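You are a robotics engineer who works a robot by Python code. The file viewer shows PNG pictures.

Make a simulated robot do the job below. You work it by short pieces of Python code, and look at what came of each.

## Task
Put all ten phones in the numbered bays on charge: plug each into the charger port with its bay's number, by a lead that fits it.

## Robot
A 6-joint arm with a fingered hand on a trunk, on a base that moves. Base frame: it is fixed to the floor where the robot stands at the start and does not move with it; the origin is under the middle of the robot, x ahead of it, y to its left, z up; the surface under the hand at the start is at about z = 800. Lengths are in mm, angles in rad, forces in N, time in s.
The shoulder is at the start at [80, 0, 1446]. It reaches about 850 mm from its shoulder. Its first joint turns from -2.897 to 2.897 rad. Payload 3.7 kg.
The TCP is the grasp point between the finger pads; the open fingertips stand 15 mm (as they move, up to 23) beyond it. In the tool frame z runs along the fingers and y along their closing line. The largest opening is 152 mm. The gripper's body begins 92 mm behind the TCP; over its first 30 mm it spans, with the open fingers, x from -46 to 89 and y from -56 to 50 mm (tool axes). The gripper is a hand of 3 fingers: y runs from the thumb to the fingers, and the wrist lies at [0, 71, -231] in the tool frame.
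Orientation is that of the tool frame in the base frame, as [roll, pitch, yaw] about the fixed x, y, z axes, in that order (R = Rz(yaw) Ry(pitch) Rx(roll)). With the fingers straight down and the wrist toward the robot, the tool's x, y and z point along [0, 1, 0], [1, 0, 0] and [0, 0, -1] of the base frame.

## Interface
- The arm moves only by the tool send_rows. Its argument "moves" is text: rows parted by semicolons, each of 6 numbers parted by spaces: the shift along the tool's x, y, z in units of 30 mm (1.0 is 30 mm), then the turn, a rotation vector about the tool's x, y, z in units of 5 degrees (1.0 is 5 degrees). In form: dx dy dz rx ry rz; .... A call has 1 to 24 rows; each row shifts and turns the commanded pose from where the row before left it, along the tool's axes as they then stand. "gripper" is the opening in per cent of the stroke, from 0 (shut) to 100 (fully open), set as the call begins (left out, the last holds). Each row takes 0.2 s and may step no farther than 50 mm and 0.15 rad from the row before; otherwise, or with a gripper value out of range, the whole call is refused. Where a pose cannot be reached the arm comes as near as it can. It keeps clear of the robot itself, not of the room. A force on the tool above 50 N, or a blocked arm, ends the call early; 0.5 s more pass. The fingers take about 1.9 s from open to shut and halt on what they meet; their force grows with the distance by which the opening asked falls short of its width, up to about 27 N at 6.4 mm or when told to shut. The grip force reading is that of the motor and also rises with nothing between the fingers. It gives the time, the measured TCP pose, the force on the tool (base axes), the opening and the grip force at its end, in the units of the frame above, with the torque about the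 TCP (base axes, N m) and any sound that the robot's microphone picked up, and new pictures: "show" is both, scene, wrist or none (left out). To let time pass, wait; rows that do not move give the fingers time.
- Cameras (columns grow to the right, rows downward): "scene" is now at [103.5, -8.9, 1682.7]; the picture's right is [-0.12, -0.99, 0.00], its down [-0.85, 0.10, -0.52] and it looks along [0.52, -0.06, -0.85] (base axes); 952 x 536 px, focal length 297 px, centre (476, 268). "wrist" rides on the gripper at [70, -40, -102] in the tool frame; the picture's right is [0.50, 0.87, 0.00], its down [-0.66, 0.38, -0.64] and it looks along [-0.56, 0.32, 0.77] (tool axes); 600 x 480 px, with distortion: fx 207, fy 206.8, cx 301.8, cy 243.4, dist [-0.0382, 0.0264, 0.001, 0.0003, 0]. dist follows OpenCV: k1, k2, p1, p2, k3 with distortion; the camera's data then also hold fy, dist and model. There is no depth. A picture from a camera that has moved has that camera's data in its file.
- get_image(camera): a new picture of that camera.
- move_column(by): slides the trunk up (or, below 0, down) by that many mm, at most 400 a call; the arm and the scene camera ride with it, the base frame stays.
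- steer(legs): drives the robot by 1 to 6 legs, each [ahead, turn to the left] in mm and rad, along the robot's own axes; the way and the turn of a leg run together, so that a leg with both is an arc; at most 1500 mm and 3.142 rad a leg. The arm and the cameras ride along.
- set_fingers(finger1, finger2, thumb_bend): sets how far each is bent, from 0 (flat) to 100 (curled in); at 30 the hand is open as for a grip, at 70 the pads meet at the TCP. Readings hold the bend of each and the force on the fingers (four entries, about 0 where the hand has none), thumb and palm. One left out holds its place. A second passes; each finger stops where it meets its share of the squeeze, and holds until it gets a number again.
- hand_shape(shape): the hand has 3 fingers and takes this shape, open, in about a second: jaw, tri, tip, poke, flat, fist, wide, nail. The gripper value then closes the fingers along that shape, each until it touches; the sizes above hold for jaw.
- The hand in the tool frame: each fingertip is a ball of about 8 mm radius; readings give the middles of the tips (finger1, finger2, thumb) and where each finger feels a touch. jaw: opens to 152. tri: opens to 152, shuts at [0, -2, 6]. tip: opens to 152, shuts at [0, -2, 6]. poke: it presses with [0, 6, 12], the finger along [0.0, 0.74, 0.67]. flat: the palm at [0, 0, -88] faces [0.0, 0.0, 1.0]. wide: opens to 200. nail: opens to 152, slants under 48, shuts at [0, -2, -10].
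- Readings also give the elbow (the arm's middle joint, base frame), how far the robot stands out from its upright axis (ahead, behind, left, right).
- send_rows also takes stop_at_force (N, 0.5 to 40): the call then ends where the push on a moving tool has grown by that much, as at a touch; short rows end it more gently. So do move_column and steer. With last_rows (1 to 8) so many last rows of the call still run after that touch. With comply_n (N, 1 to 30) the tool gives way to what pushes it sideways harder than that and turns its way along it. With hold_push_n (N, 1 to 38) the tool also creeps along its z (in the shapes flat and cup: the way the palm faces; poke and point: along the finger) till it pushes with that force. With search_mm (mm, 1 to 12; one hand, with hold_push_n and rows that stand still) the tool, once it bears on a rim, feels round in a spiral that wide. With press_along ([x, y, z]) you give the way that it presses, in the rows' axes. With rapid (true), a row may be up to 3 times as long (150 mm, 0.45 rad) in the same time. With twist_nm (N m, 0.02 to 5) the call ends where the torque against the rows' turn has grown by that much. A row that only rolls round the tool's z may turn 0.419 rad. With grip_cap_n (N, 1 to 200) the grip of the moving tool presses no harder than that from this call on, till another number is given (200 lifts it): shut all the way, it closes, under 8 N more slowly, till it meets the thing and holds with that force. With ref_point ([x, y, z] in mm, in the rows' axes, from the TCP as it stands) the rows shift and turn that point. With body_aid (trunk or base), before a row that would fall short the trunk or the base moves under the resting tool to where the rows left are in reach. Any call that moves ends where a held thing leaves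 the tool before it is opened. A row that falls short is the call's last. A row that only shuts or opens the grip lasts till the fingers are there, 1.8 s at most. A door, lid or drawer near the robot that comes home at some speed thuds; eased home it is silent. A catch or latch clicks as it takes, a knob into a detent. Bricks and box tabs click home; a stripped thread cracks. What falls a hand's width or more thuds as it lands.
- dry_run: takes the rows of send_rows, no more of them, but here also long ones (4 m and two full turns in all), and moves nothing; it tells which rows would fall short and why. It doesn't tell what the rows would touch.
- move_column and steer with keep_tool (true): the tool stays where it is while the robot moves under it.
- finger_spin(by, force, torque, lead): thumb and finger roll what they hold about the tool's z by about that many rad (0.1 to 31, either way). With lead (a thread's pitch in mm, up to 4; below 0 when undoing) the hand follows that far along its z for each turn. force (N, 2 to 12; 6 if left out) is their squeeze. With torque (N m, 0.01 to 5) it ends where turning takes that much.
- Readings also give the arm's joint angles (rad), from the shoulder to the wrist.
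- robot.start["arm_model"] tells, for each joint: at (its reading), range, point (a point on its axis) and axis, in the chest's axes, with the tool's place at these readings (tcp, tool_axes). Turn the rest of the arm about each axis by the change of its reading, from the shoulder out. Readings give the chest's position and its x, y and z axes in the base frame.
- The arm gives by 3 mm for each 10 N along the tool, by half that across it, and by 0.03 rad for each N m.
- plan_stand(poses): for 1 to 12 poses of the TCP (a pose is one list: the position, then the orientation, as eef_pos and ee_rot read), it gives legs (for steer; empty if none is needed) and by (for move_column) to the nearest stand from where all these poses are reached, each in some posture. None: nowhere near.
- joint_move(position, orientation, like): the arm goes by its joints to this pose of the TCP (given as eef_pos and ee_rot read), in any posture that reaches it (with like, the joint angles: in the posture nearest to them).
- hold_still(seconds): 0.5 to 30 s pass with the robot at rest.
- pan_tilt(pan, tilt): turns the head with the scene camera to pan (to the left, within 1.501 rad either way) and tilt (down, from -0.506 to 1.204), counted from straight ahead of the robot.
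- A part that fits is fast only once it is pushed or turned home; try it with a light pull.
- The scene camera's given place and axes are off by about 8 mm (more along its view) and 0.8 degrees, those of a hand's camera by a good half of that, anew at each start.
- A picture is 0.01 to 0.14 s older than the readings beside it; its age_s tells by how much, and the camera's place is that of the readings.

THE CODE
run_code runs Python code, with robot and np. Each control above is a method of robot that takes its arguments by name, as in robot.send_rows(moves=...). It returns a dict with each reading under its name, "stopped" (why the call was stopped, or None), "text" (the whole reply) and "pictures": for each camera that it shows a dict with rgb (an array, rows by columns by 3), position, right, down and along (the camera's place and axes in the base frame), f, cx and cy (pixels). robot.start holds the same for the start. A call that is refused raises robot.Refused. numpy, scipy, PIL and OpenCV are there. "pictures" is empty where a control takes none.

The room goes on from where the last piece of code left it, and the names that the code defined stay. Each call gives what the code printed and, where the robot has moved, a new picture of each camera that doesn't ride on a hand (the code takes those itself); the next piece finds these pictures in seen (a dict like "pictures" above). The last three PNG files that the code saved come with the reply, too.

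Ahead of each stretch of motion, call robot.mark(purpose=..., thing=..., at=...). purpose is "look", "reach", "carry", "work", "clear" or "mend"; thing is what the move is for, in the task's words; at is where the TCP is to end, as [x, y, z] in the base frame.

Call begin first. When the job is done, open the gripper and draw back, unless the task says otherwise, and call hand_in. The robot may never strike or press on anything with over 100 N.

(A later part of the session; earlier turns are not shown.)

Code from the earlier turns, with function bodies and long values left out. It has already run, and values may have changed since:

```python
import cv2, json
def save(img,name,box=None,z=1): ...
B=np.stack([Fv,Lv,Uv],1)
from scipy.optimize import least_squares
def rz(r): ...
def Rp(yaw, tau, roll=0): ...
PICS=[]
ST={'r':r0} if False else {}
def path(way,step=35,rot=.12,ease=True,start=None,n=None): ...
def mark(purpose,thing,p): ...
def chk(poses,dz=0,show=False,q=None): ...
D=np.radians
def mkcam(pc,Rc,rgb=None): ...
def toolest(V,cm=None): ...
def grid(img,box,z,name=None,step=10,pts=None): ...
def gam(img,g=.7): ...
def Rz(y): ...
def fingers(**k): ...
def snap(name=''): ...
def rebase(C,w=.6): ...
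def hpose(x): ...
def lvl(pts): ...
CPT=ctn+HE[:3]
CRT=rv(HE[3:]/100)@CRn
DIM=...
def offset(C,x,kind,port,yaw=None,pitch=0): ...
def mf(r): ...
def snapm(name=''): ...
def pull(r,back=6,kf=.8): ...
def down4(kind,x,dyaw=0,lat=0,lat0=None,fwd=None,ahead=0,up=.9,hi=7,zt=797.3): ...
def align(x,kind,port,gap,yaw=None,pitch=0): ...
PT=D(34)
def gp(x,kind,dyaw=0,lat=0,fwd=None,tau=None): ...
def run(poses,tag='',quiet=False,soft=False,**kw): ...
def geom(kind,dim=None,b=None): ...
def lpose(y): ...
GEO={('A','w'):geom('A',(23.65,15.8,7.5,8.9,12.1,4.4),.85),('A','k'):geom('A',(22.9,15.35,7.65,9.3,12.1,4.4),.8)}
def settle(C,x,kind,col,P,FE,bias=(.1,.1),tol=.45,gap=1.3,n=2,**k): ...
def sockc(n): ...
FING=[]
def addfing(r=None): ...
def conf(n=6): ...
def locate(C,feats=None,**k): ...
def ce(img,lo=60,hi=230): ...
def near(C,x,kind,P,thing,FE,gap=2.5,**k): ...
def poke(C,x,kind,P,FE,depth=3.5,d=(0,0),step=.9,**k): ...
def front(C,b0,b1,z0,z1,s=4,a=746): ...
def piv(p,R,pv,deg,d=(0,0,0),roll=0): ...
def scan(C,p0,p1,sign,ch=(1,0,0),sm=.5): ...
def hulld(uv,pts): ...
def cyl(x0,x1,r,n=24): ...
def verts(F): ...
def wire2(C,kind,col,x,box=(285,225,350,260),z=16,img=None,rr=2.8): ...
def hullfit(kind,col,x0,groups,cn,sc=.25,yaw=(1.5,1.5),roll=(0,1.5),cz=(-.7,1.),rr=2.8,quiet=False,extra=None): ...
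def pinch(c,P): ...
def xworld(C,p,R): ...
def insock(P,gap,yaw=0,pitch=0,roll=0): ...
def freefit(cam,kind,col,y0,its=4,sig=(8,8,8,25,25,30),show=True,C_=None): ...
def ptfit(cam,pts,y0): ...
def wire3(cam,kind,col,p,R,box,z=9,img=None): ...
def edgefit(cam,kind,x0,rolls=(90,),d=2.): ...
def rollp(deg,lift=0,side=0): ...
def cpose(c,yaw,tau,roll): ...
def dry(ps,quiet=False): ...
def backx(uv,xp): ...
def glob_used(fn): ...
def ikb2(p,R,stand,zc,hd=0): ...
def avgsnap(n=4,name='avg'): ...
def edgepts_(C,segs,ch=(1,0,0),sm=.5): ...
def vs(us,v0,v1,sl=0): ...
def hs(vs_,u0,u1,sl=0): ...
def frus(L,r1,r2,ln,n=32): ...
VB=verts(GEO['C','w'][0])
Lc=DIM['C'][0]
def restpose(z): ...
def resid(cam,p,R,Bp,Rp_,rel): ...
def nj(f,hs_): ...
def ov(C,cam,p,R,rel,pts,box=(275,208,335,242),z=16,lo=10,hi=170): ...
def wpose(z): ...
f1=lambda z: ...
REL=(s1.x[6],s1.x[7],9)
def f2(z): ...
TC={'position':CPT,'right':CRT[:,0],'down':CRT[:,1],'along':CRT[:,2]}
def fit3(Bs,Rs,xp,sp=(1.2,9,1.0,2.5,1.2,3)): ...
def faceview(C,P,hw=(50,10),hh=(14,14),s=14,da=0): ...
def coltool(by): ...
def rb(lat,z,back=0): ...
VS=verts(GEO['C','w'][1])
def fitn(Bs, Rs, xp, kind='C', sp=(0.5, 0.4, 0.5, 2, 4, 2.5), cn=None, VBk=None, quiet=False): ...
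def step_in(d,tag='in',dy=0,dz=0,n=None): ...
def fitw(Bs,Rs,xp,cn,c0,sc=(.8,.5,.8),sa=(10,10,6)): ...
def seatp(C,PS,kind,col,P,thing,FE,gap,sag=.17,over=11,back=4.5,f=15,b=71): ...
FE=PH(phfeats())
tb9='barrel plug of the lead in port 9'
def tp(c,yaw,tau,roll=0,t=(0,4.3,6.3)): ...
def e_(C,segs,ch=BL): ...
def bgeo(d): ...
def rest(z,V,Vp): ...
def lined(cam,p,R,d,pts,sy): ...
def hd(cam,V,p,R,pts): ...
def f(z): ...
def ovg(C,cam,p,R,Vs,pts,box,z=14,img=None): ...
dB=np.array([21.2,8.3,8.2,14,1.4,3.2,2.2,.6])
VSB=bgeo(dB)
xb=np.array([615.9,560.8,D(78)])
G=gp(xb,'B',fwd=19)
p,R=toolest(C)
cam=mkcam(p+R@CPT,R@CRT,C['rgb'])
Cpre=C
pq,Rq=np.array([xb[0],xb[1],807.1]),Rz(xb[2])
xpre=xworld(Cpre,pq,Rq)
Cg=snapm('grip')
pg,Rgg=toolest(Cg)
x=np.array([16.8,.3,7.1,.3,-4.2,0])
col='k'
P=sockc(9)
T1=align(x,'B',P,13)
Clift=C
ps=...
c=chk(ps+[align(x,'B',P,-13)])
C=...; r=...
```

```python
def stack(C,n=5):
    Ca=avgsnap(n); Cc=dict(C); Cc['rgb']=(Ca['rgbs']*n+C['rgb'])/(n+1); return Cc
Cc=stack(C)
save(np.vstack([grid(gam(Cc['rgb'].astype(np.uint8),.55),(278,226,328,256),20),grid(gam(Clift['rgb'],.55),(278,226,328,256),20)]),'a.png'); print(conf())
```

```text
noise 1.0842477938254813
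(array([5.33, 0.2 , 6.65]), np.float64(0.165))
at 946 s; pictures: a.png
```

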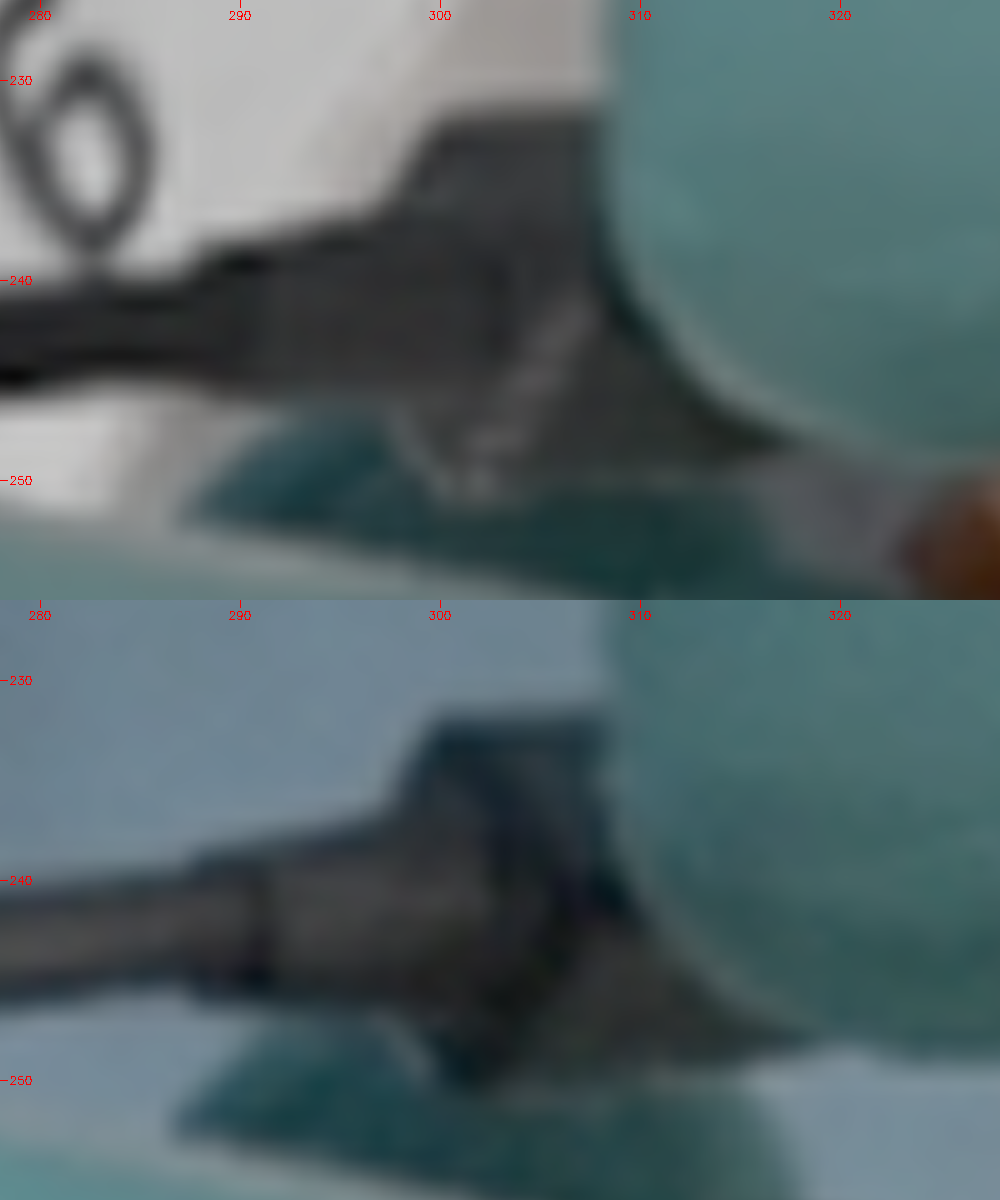

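```python
def fith(Bs,Rs,xp,Vs,Ps=None,cy=None,sa=(2.5,1.5,2),sz=.4,sx=2.,bias=0,kind=None,scy=.2):
    # plug in the nail pinch; priors: lateral place of the pinch, height at the pinch, angles
    cn=conf()[0] if cy is None else cy; c0=lpose(xp)[1].T@(cn-xp[:3]); c0[1]=0; Lp=Vs[1][:,0].max(); n=len(Bs)+len(Rs)+(0 if Ps is None else len(Ps))
    def f(z):
        p,R=hpose(z[:6]); c=lpose(z[:6])[1].T@(cn-z[:3]); e=np.r_[hd(TC,Vs[0],p,R,Bs),hd(TC,Vs[2],p,R,Rs) if len(Rs) else [],hd(TC,Vs[1],p,R,Ps) if Ps is not None else []]
        return np.r_[(e-z[6])/.25,(c-c0)/[sx,scy,sz],(z[3:6]-xp[3:])/sa,(z[6]-bias)/.15]
    so=least_squares(f,np.r_[xp,bias],jac=nj(f,[.1,.1,.1,.3,.3,.3,.02]),x_scale=[1,1,1,3,3,3,.2],loss='soft_l1',f_scale=1.5); z=so.x; Cv=np.linalg.inv(so.jac.T@so.jac)
    tip=lambda z:lpose(z[:6])[0]+lpose(z[:6])[1][:,0]*Lp; Jt=np.array([(tip(z+e*.01)-tip(z))/.01 for e in np.eye(7)]).T
    print(z.round(2),'tip',tip(z).round(2),np.sqrt(np.diag(Jt@Cv@Jt.T)).round(2),'was',tip(xp).round(2),(so.fun[:n]*.25).round(1),so.fun[n:].round(1)); return z[:6]
Bs=np.vstack([e_(Cc,vs([301.5,303.5,305.5,307],234,229,0)),e_(Cc,hs([233,234.5],302,296,-.6)),e_(Cc,vs([306,309,312],247.5,252.5,-.1),(-1,1,0)),e_(Cc,vs([316.5],247.5,251.5))])
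Rs_=np.vstack([e_(Cc,vs([289,291,293,295],240.5,235.5,-.2)),e_(Cc,vs([288.5,290,291.5],243.5,248,0))])
x2=fith(Bs,Rs_,x,VSB)
Bl=np.vstack([e_(Clift,vs([301.5,303.5,305.5,307],234,229,0)),e_(Clift,hs([233,234.5],302,296,-.6)),e_(Clift,vs([307,309,311,313,315,317],247.8,252.5,-.1),(0,.5,1))])
Rl=np.vstack([e_(Clift,vs([289,291,293,295],241,236,-.2)),e_(Clift,vs([289,291,293,295],243.5,248.5,0))])
x3=fith(Bl,Rl,x,VSB); offset(C,x2,'B',P); offset(C,x3,'B',P)
save(np.vstack([ovg(Cc,TC,*hpose(x2),VSB,np.vstack([Bs,Rs_]),(278,226,345,256),z=16,img=gam(Cc['rgb'].astype(np.uint8),.55)),ovg(Clift,TC,*hpose(x3),VSB,np.vstack([Bl,Rl]),(278,226,345,256),z=16)]),'a.png')
```

```text
[15.48  0.2   7.43  0.   -5.17 -1.09  0.08] tip [29.43  0.2   6.17] [0.48 0.71 0.55] was [30.76  0.37  6.07] [ 0.   0.3  0.2  0.4  0.2  0.1  0.   0.8  0.2  0.1 -0.1 -0.4 -0.3 -0.3 -0.4 -0.1 -0.2] [ 0.7  0.2 -1.  -0.1 -0.6 -0.5  0.5]
[15.5   0.32  7.48  0.88 -4.97 -1.11 -0.06] tip [29.44  0.54  6.27] [0.46 0.71 0.55] was [30.76  0.37  6.07] [ 0.1  0.2  0.2  0.1  0.2  0.1  0.2 -0.3 -0.2  0.2  0.3  0.4 -0.4 -0.2 -0.4 -0.3 -0.  -0.2 -0.2 -0.3] [ 0.7  0.3 -1.   0.2 -0.5 -0.6 -0.4]
tip-port (fwd,left,up) [-14.11  -0.02   1.31] angle (roll,-pitch,yaw) [-1.14  1.19  0.  ]
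tip-port (fwd,left,up) [-14.11   0.32   1.41] angle (roll,-pitch,yaw) [-1.23  0.97  0.87]
at 946 s; pictures: a.png
```

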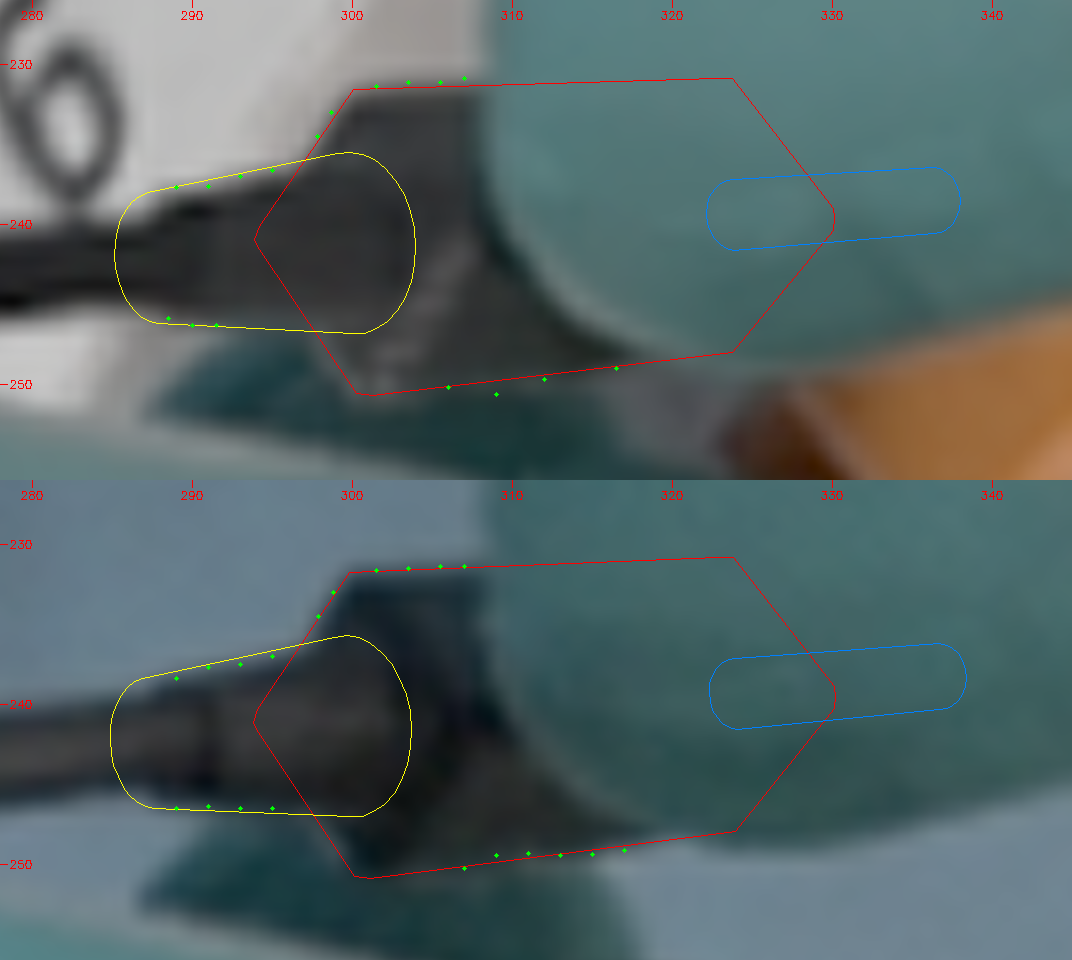

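```python
x=np.array([15.5,.25,7.45,.2,-5,-.5])
C=near(C,x,'B',P,tb9,FE,gap=2.8); C,ok=settle(C,x,'B',col,P,FE,bias=(0,0),tol=.45,gap=1.6); Cn=C; print(ok)
def cmp(cs,Vs,box=(282,222,352,258),g=.6): save(np.vstack([ovg(c,TC,*hpose(x),Vs,[],box,img=gam(c['rgb'],g)) for c in cs]),'a.png')
if ok:
    C=poke(C,x,'B',P,FE,depth=3.6); cmp((Cn,C),VSB)
```

```text
locate2 [ 0.27  0.04  0.26  0.05  0.05 -0.  ] sd [0.05 0.05 0.05] med 0.24 [('L3', 24), ('L4', 17), ('L5', 10), ('S5', 16), ('L8', 28), ('L9', 8), ('D5', 18), ('D6', 51), ('D7', 33), ('D8', 54), ('D9', 48)]
tip-port (fwd,left,up) [-3.1  -0.42  0.11] angle (roll,-pitch,yaw) [ 0.06  0.03 -0.27]
True
F [-0.95 -0.07 -0.14] T [ 0.01  0.01 -0.03] acts at y,z [-30.  -8.]
None
locate2 [0.38 0.09 0.14 0.06 0.13 0.05] sd [0.06 0.04 0.05] med 0.21 [('L3', 24), ('L4', 16), ('S5', 13), ('L8', 28), ('L9', 18), ('D5', 18), ('D6', 51), ('D7', 33), ('D8', 54), ('D9', 40)]
tip-port (fwd,left,up) [2.76 0.37 0.13] angle (roll,-pitch,yaw) [ 0.07  0.07 -0.27]
touch [array([5.2, 4.6, 7.2]), array([ 5. , -4.8,  6.8])] tips [array([ 2. , 12.5, 12.6]), array([  1.1, -12.1,  13.3])] [15.6, 15.7]
at 949 s; pictures: scene, a.png
```

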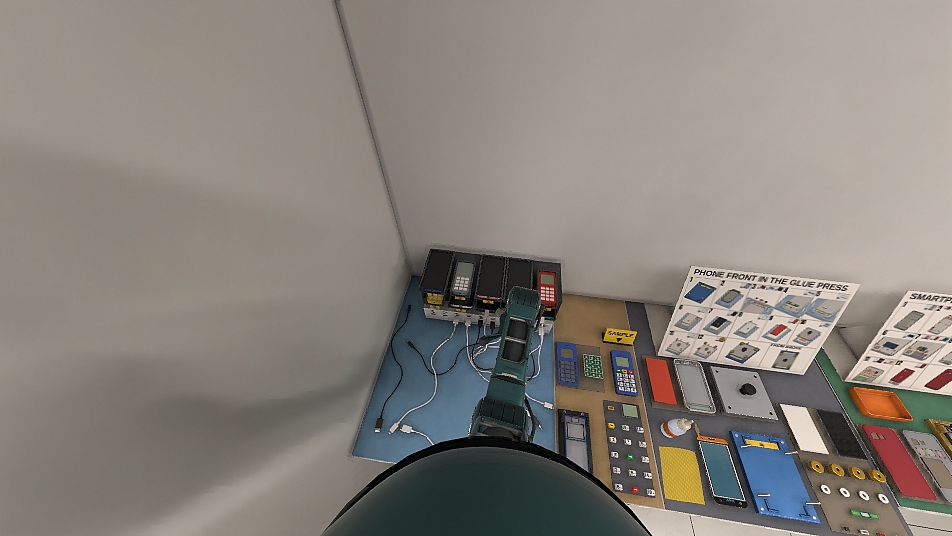

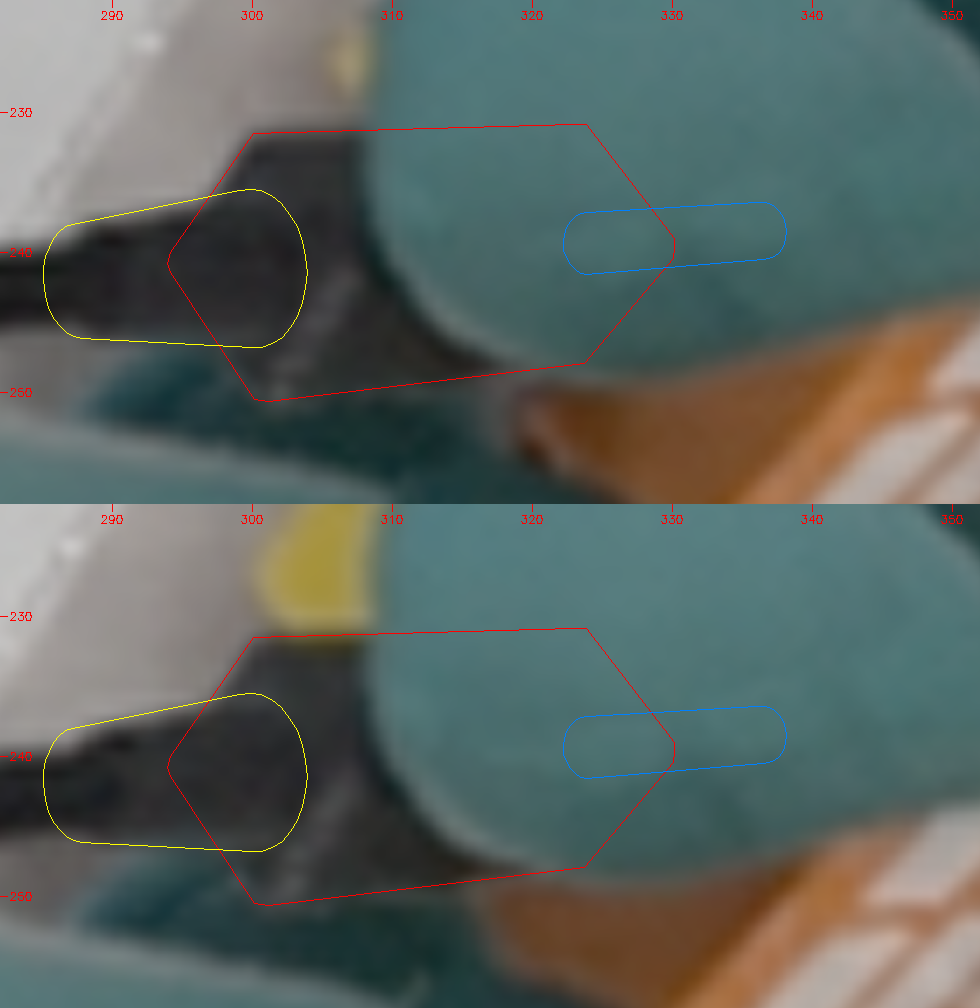

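```python
C1=C; C=step_in(4,dy=-.2,dz=0,n=3); cmp((C1,C),VSB)
```

```text
F [-3.52 -0.38 -0.25] T [ 0.01  0.   -0.01] acts at y,z [-3. -1.]
None [16.5, 17.0] [73.0, 73.0] [array([4.8, 4.8, 7.4]), array([ 5.5, -4.1,  7.8])] [array([ 0.7, 12.7, 13.2]), array([  1.1, -12.1,  13.3])]
tip-port (fwd,left,up) [ 5.24  0.86 -0.22] angle (roll,-pitch,yaw) [ 0.06  0.23 -0.29]
at 951 s; pictures: scene, a.png
```

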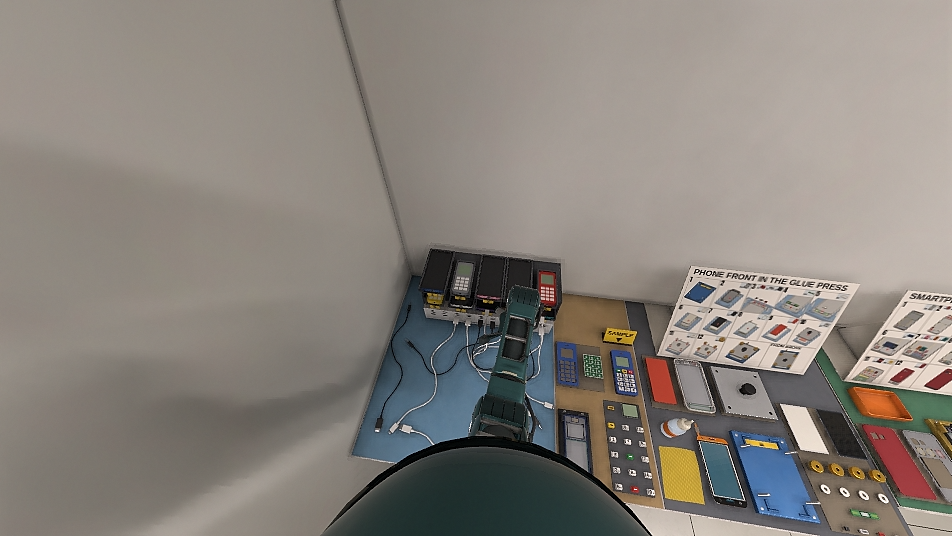

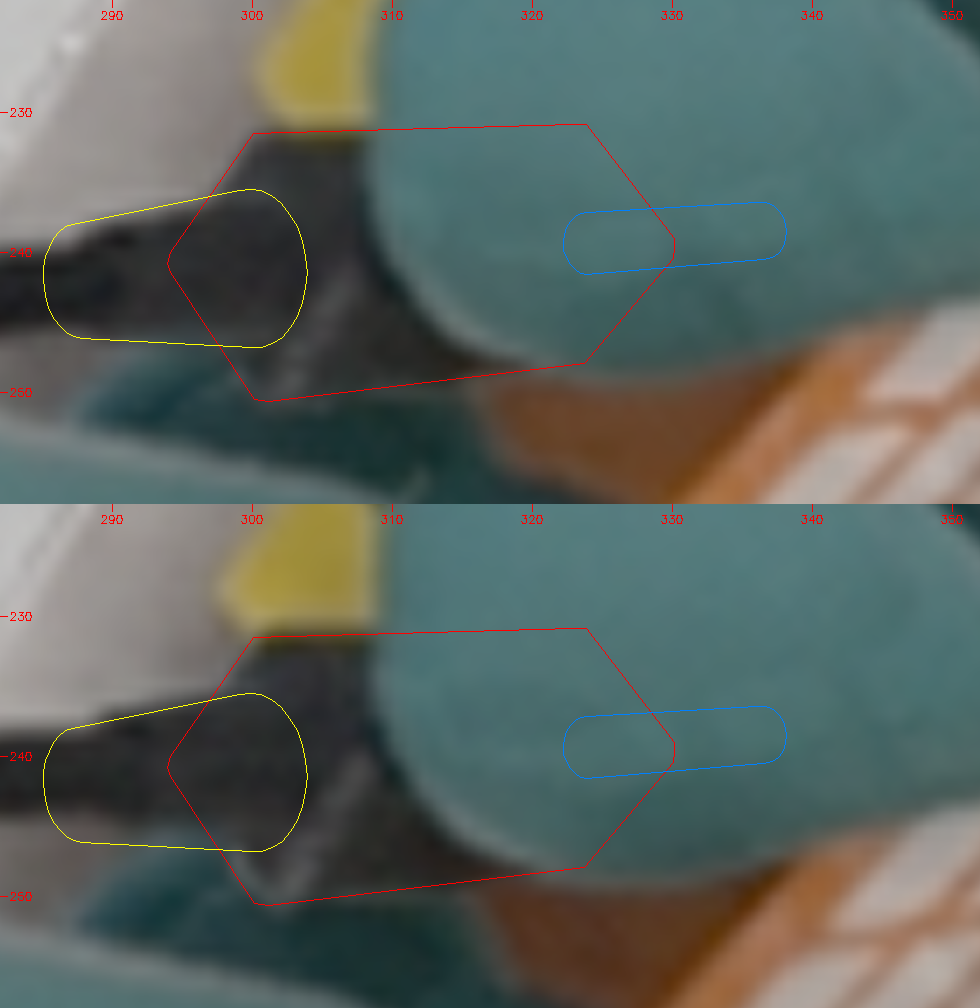

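```python
C1=C; C=step_in(3.5,dy=-1.1,dz=.6,n=3); cmp((C1,C),VSB)
```

```text
F [-4.25  0.27 -0.14] T [ 0.02 -0.06 -0.02] acts at y,z [-5. 15.]
None [17.4, 17.0] [73.0, 73.0] [array([4.5, 5.6, 7.8]), array([ 4.7, -3.8,  8.5])] [array([ 0.7, 12.7, 13.2]), array([  1.1, -12.1,  13.3])]
tip-port (fwd,left,up) [ 8.43  0.06 -0.3 ] angle (roll,-pitch,yaw) [ 0.07  0.2  -0.23]
at 952 s; pictures: scene, a.png
```

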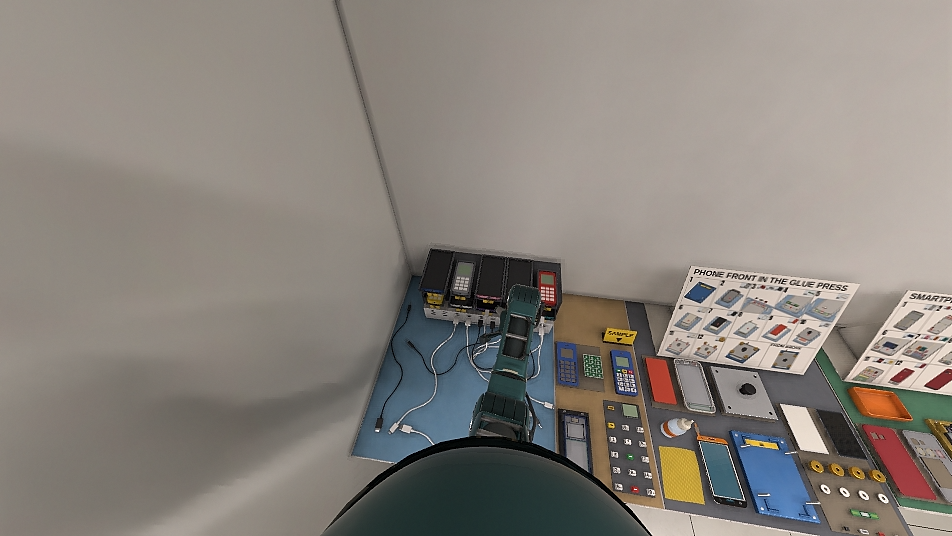

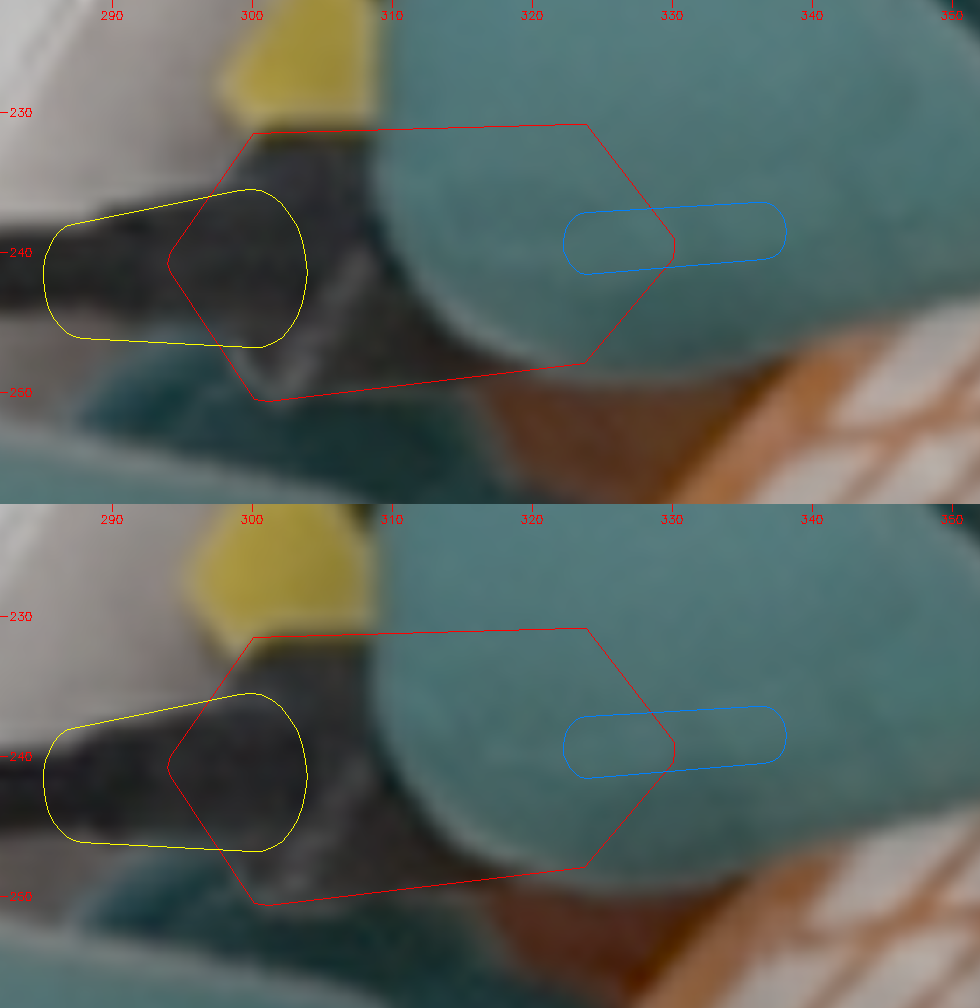

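```python
C1=C; C=step_in(4.5,dy=-.5,dz=.3,n=3); cmp((C1,C),VSB)
```

```text
F [-8.57  0.76 -1.02] T [-0.02 -0.07 -0.01] acts at y,z [-1.  9.]
None [19.8, 18.7] [73.0, 73.0] [array([5., 5., 7.]), array([ 5.5, -3.6,  7.6])] [array([ 0.7, 12.7, 13.2]), array([  1.1, -12.1,  13.3])]
tip-port (fwd,left,up) [10.49 -1.09  0.11] angle (roll,-pitch,yaw) [ 0.21  0.01 -0.2 ]
at 953 s; pictures: scene, a.png
```

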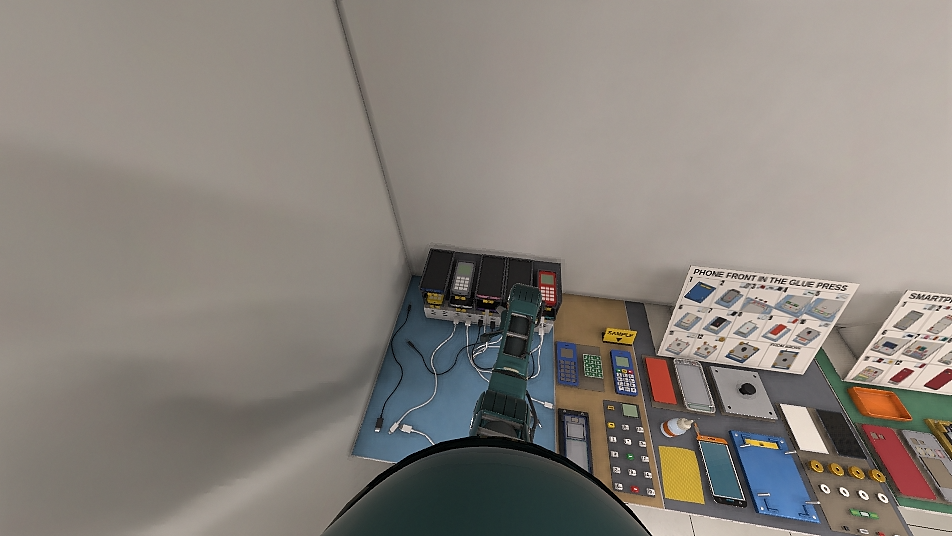

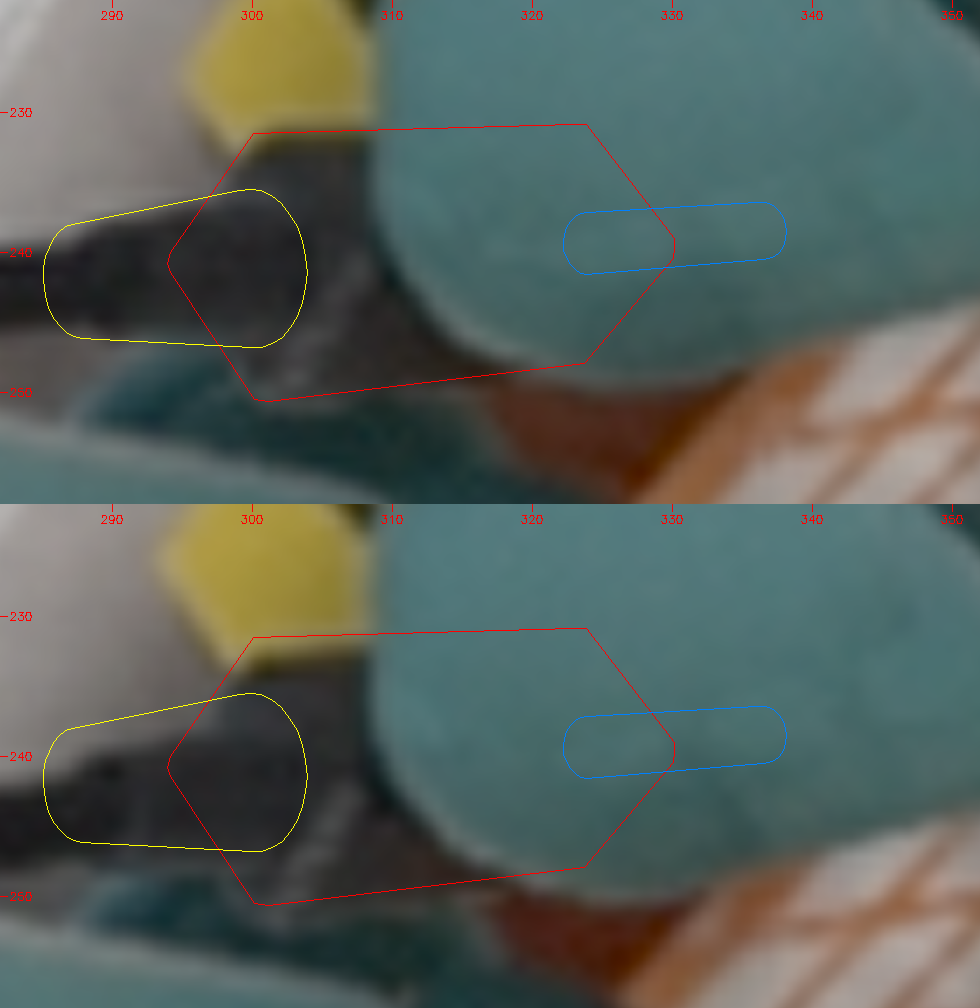

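```python
C1=C; C=step_in(1.0,dy=1.0,dz=-.9,n=2); cmp((C1,C),VSB)
```

```text
F [-7.58 -0.06 -0.13] T [ 0.02 -0.07  0.01] acts at y,z [1. 9.]
None [19.3, 19.0] [73.0, 73.0] [array([4.8, 4.9, 7.3]), array([ 4.7, -3.8,  7.5])] [array([ 0.7, 12.7, 13.2]), array([  1.1, -12.1,  13.3])]
tip-port (fwd,left,up) [12.3  -0.53 -0.53] angle (roll,-pitch,yaw) [ 0.18 -0.14 -0.24]
at 954 s; pictures: scene, a.png
```

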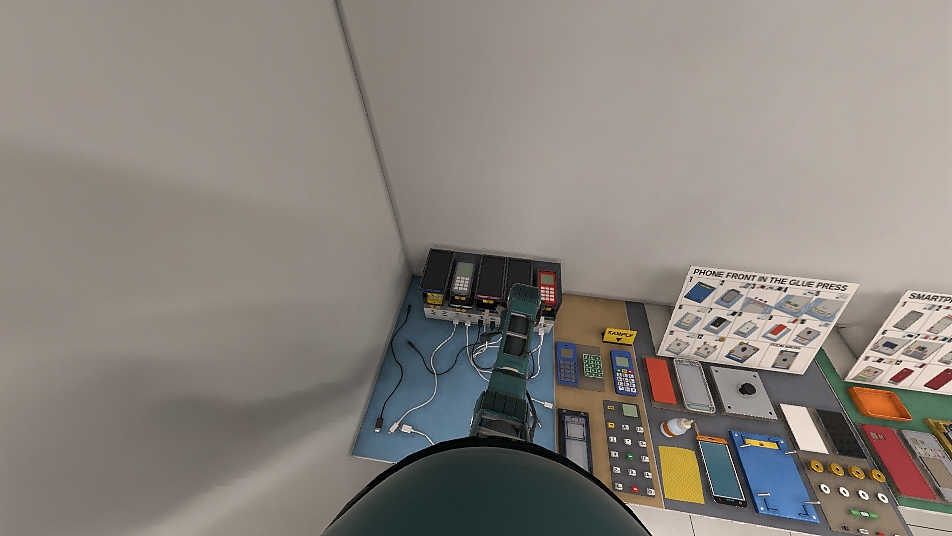

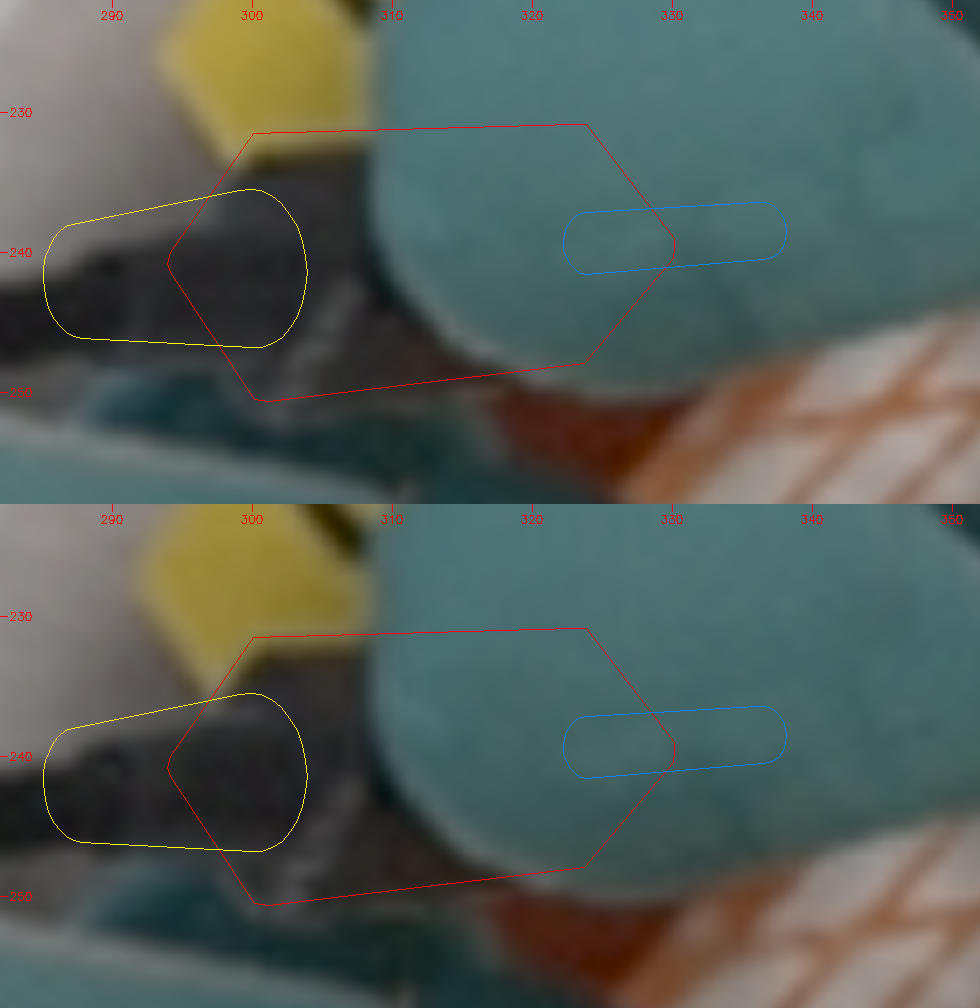

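```python
C1=C; C=step_in(2.2,dy=.2,dz=0,n=2); cmp((C1,C),VSB)
```

```text
F [-10.07  -1.21   0.66] T [ 0.03 -0.11 -0.01] acts at y,z [-1. 11.]
None [20.3, 20.6] [73.0, 73.0] [array([4.7, 5.3, 7.8]), array([ 4.9, -4.1,  7.3])] [array([ 0.7, 12.7, 13.2]), array([  1.1, -12.1,  13.3])]
tip-port (fwd,left,up) [12.74 -0.38 -0.52] angle (roll,-pitch,yaw) [ 0.22 -0.15 -0.27]
at 955 s; pictures: scene, a.png
```

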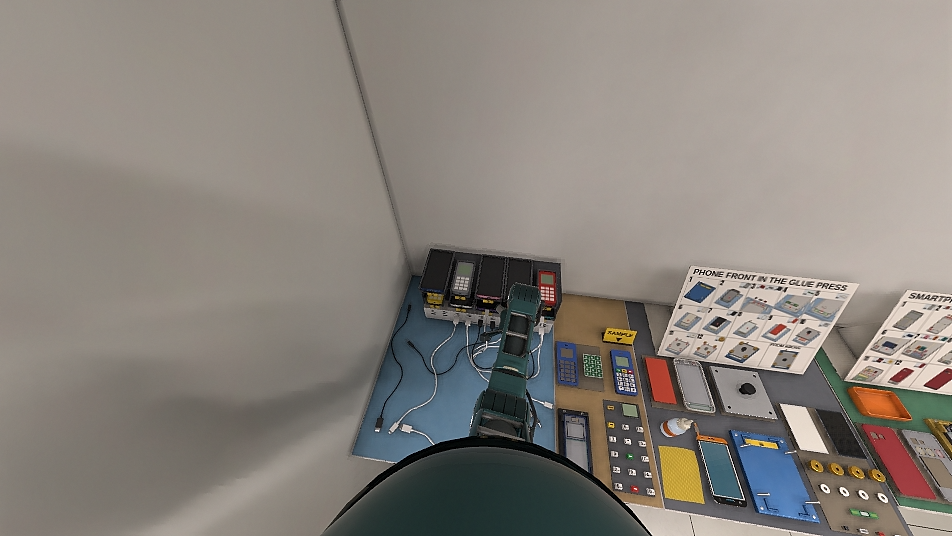

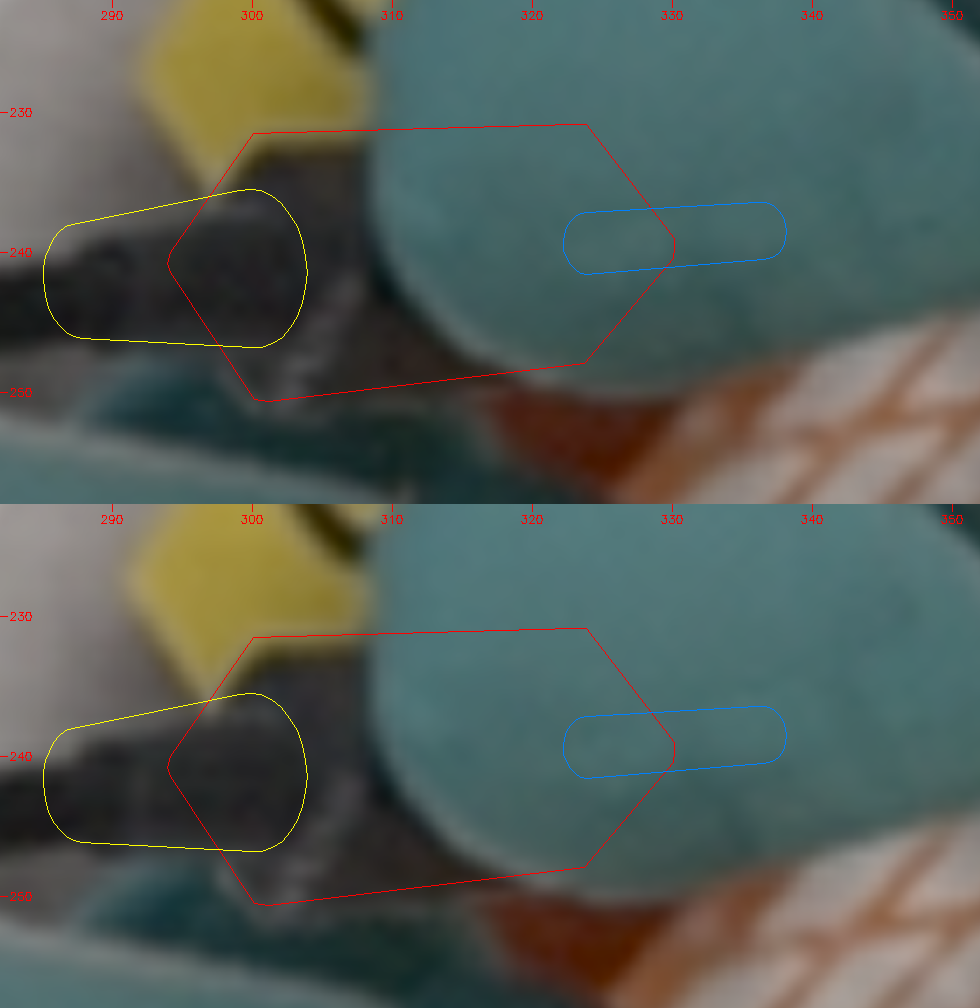

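```python
C1=C; C=step_in(2.0,dy=-.6,dz=.3,n=2); cmp((C1,C),VSB)
```

```text
F [-11.99  -0.21   1.47] T [ 0.01 -0.16  0.04] acts at y,z [ 3. 14.]
None [22.0, 21.5] [73.0, 73.0] [array([4.6, 5.2, 7.7]), array([ 4.7, -3. ,  8.1])] [array([ 0.7, 12.7, 13.2]), array([  1.1, -12.1,  13.3])]
tip-port (fwd,left,up) [13.04 -0.44 -0.45] angle (roll,-pitch,yaw) [ 0.22 -0.15 -0.22]
at 956 s; pictures: scene, a.png
```

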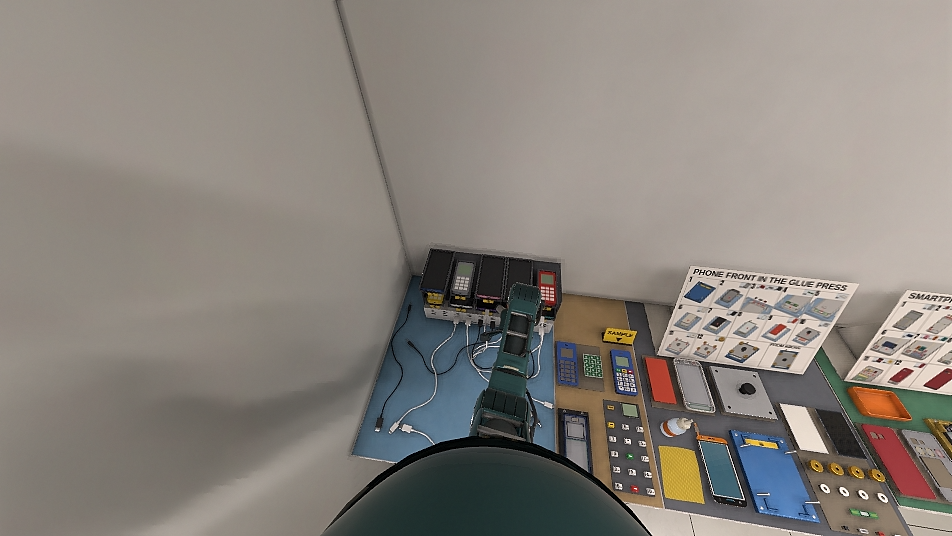

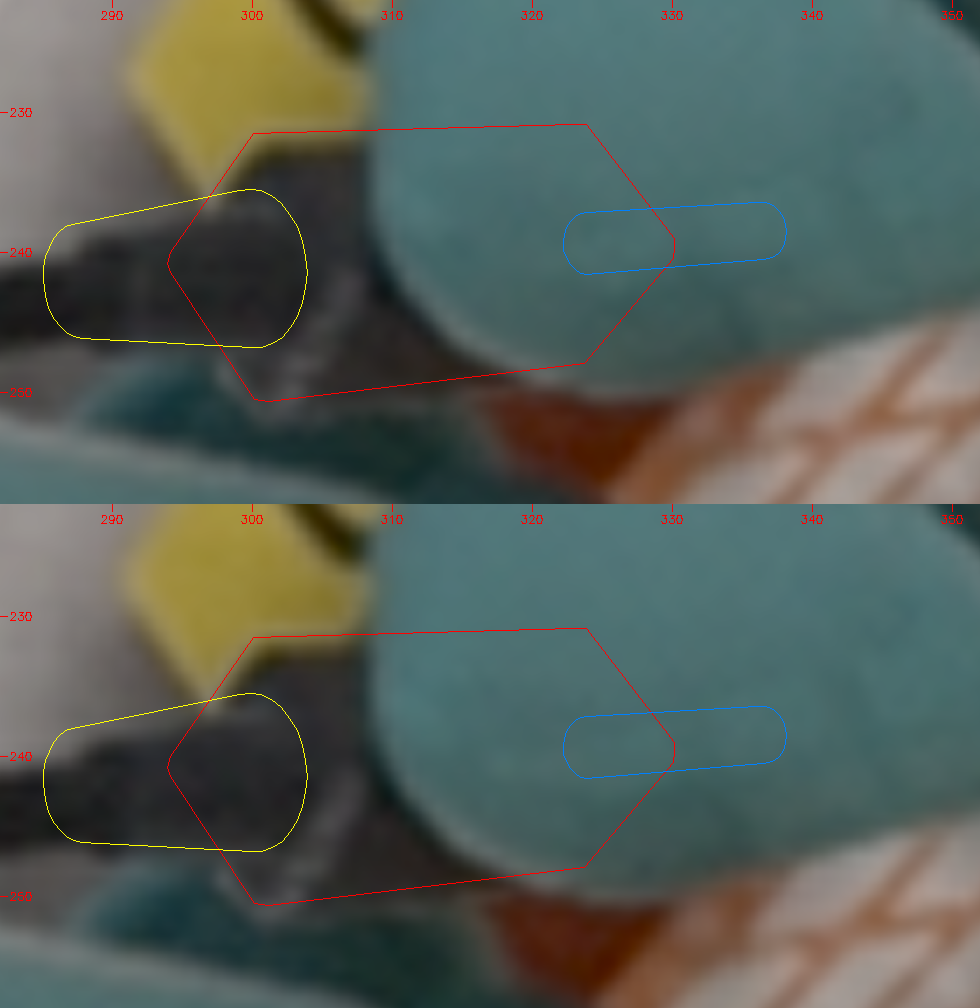

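```python
C1=C; C=step_in(2.8,dy=-.2,dz=.9,n=2); cmp((C1,C),VSB)
```

```text
{'heard': 'snap'}
F [-16.16   0.92   2.62] T [ 0.   -0.26  0.02] acts at y,z [ 1. 16.]
snap [26.4, 24.9] [73.0, 73.0] [array([6.1, 9. , 8.8]), array([ 5.9, -7.4,  9.3])] [array([ 0.7, 12.7, 13.2]), array([ -0.5, -11.6,  13. ])]
tip-port (fwd,left,up) [13.81 -0.51  0.11] angle (roll,-pitch,yaw) [ 0.24 -0.1  -0.16]
at 958 s; pictures: scene, a.png
```

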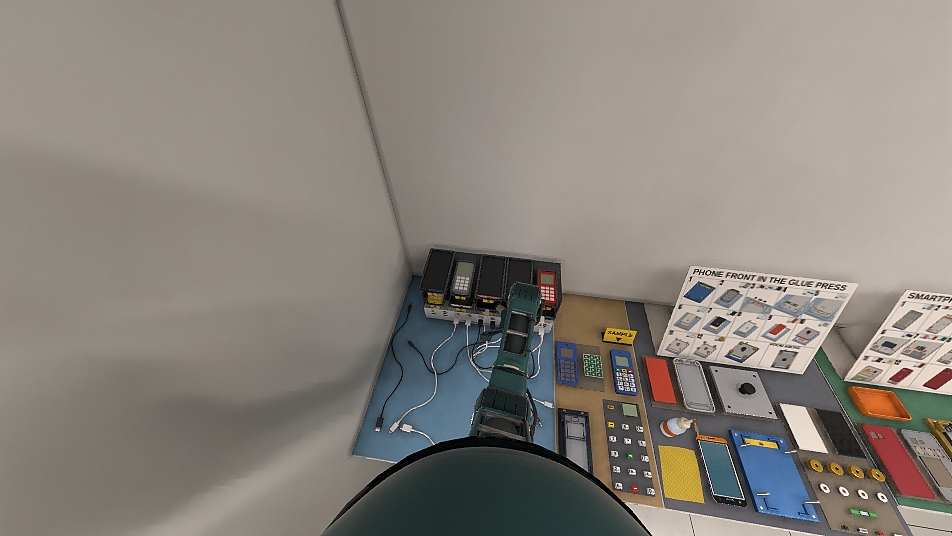

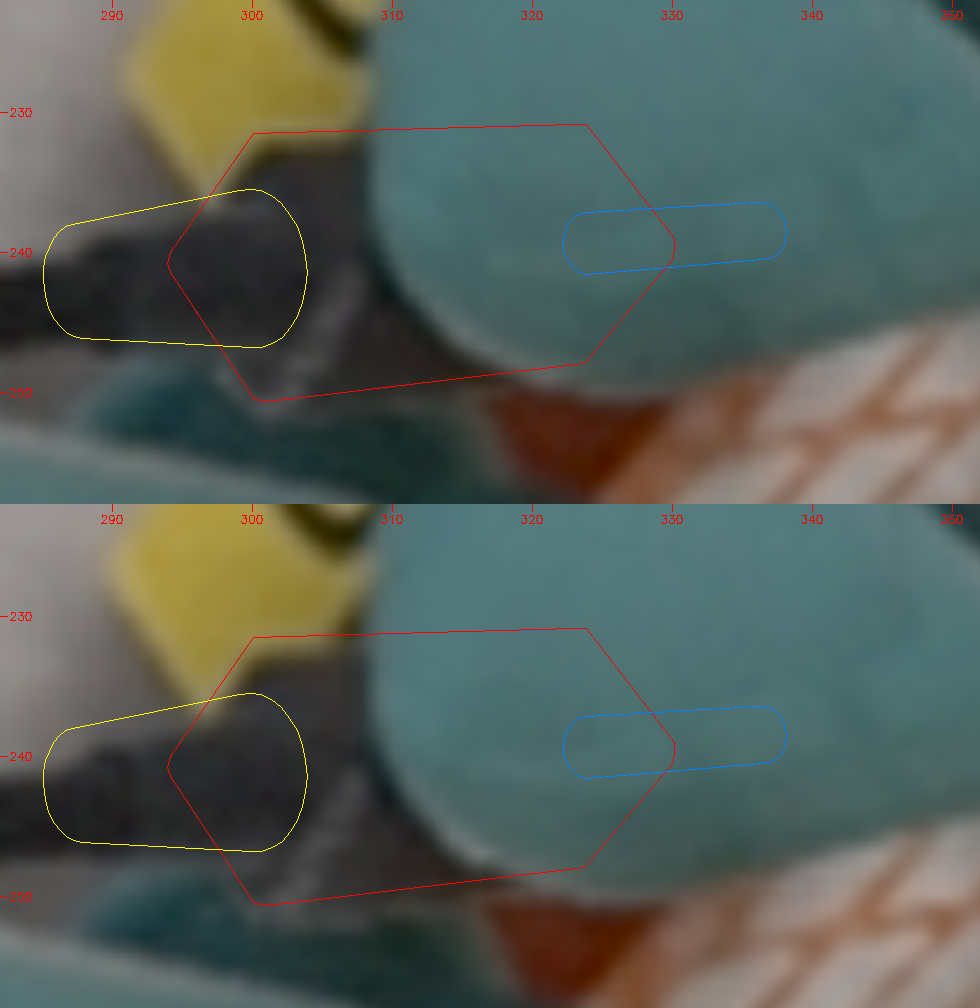

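```python
r=pull(ST['r'],back=4,kf=.62); C1=C; C=snapm('pull'); locate(C,FE,quiet=True); offset(C,x,'B',P); print(r['finger forces'][:2],lvl(r['touch'])); cmp((C1,C),VSB)
```

```text
pull t 959.0 stop None p [729.83 345.78 900.3 ] err [ 1.84  0.85 -0.83] rerr [ 0.04 -0.47  0.05] F [ 4.14  1.1  -1.9 ] ff [12.4, 11.7, 0.1, 0.1, 0.1, 0.0] zc 1465.7
pull force [ 4.39  0.63 -1.46] None
tip-port (fwd,left,up) [12.58 -0.72  0.24] angle (roll,-pitch,yaw) [ 0.16 -0.38 -0.17]
[12.4, 11.7] [array([4.6, 5.3, 8.2]), array([ 4.8, -3.6,  7.9])]
at 959 s; pictures: scene, a.png
```

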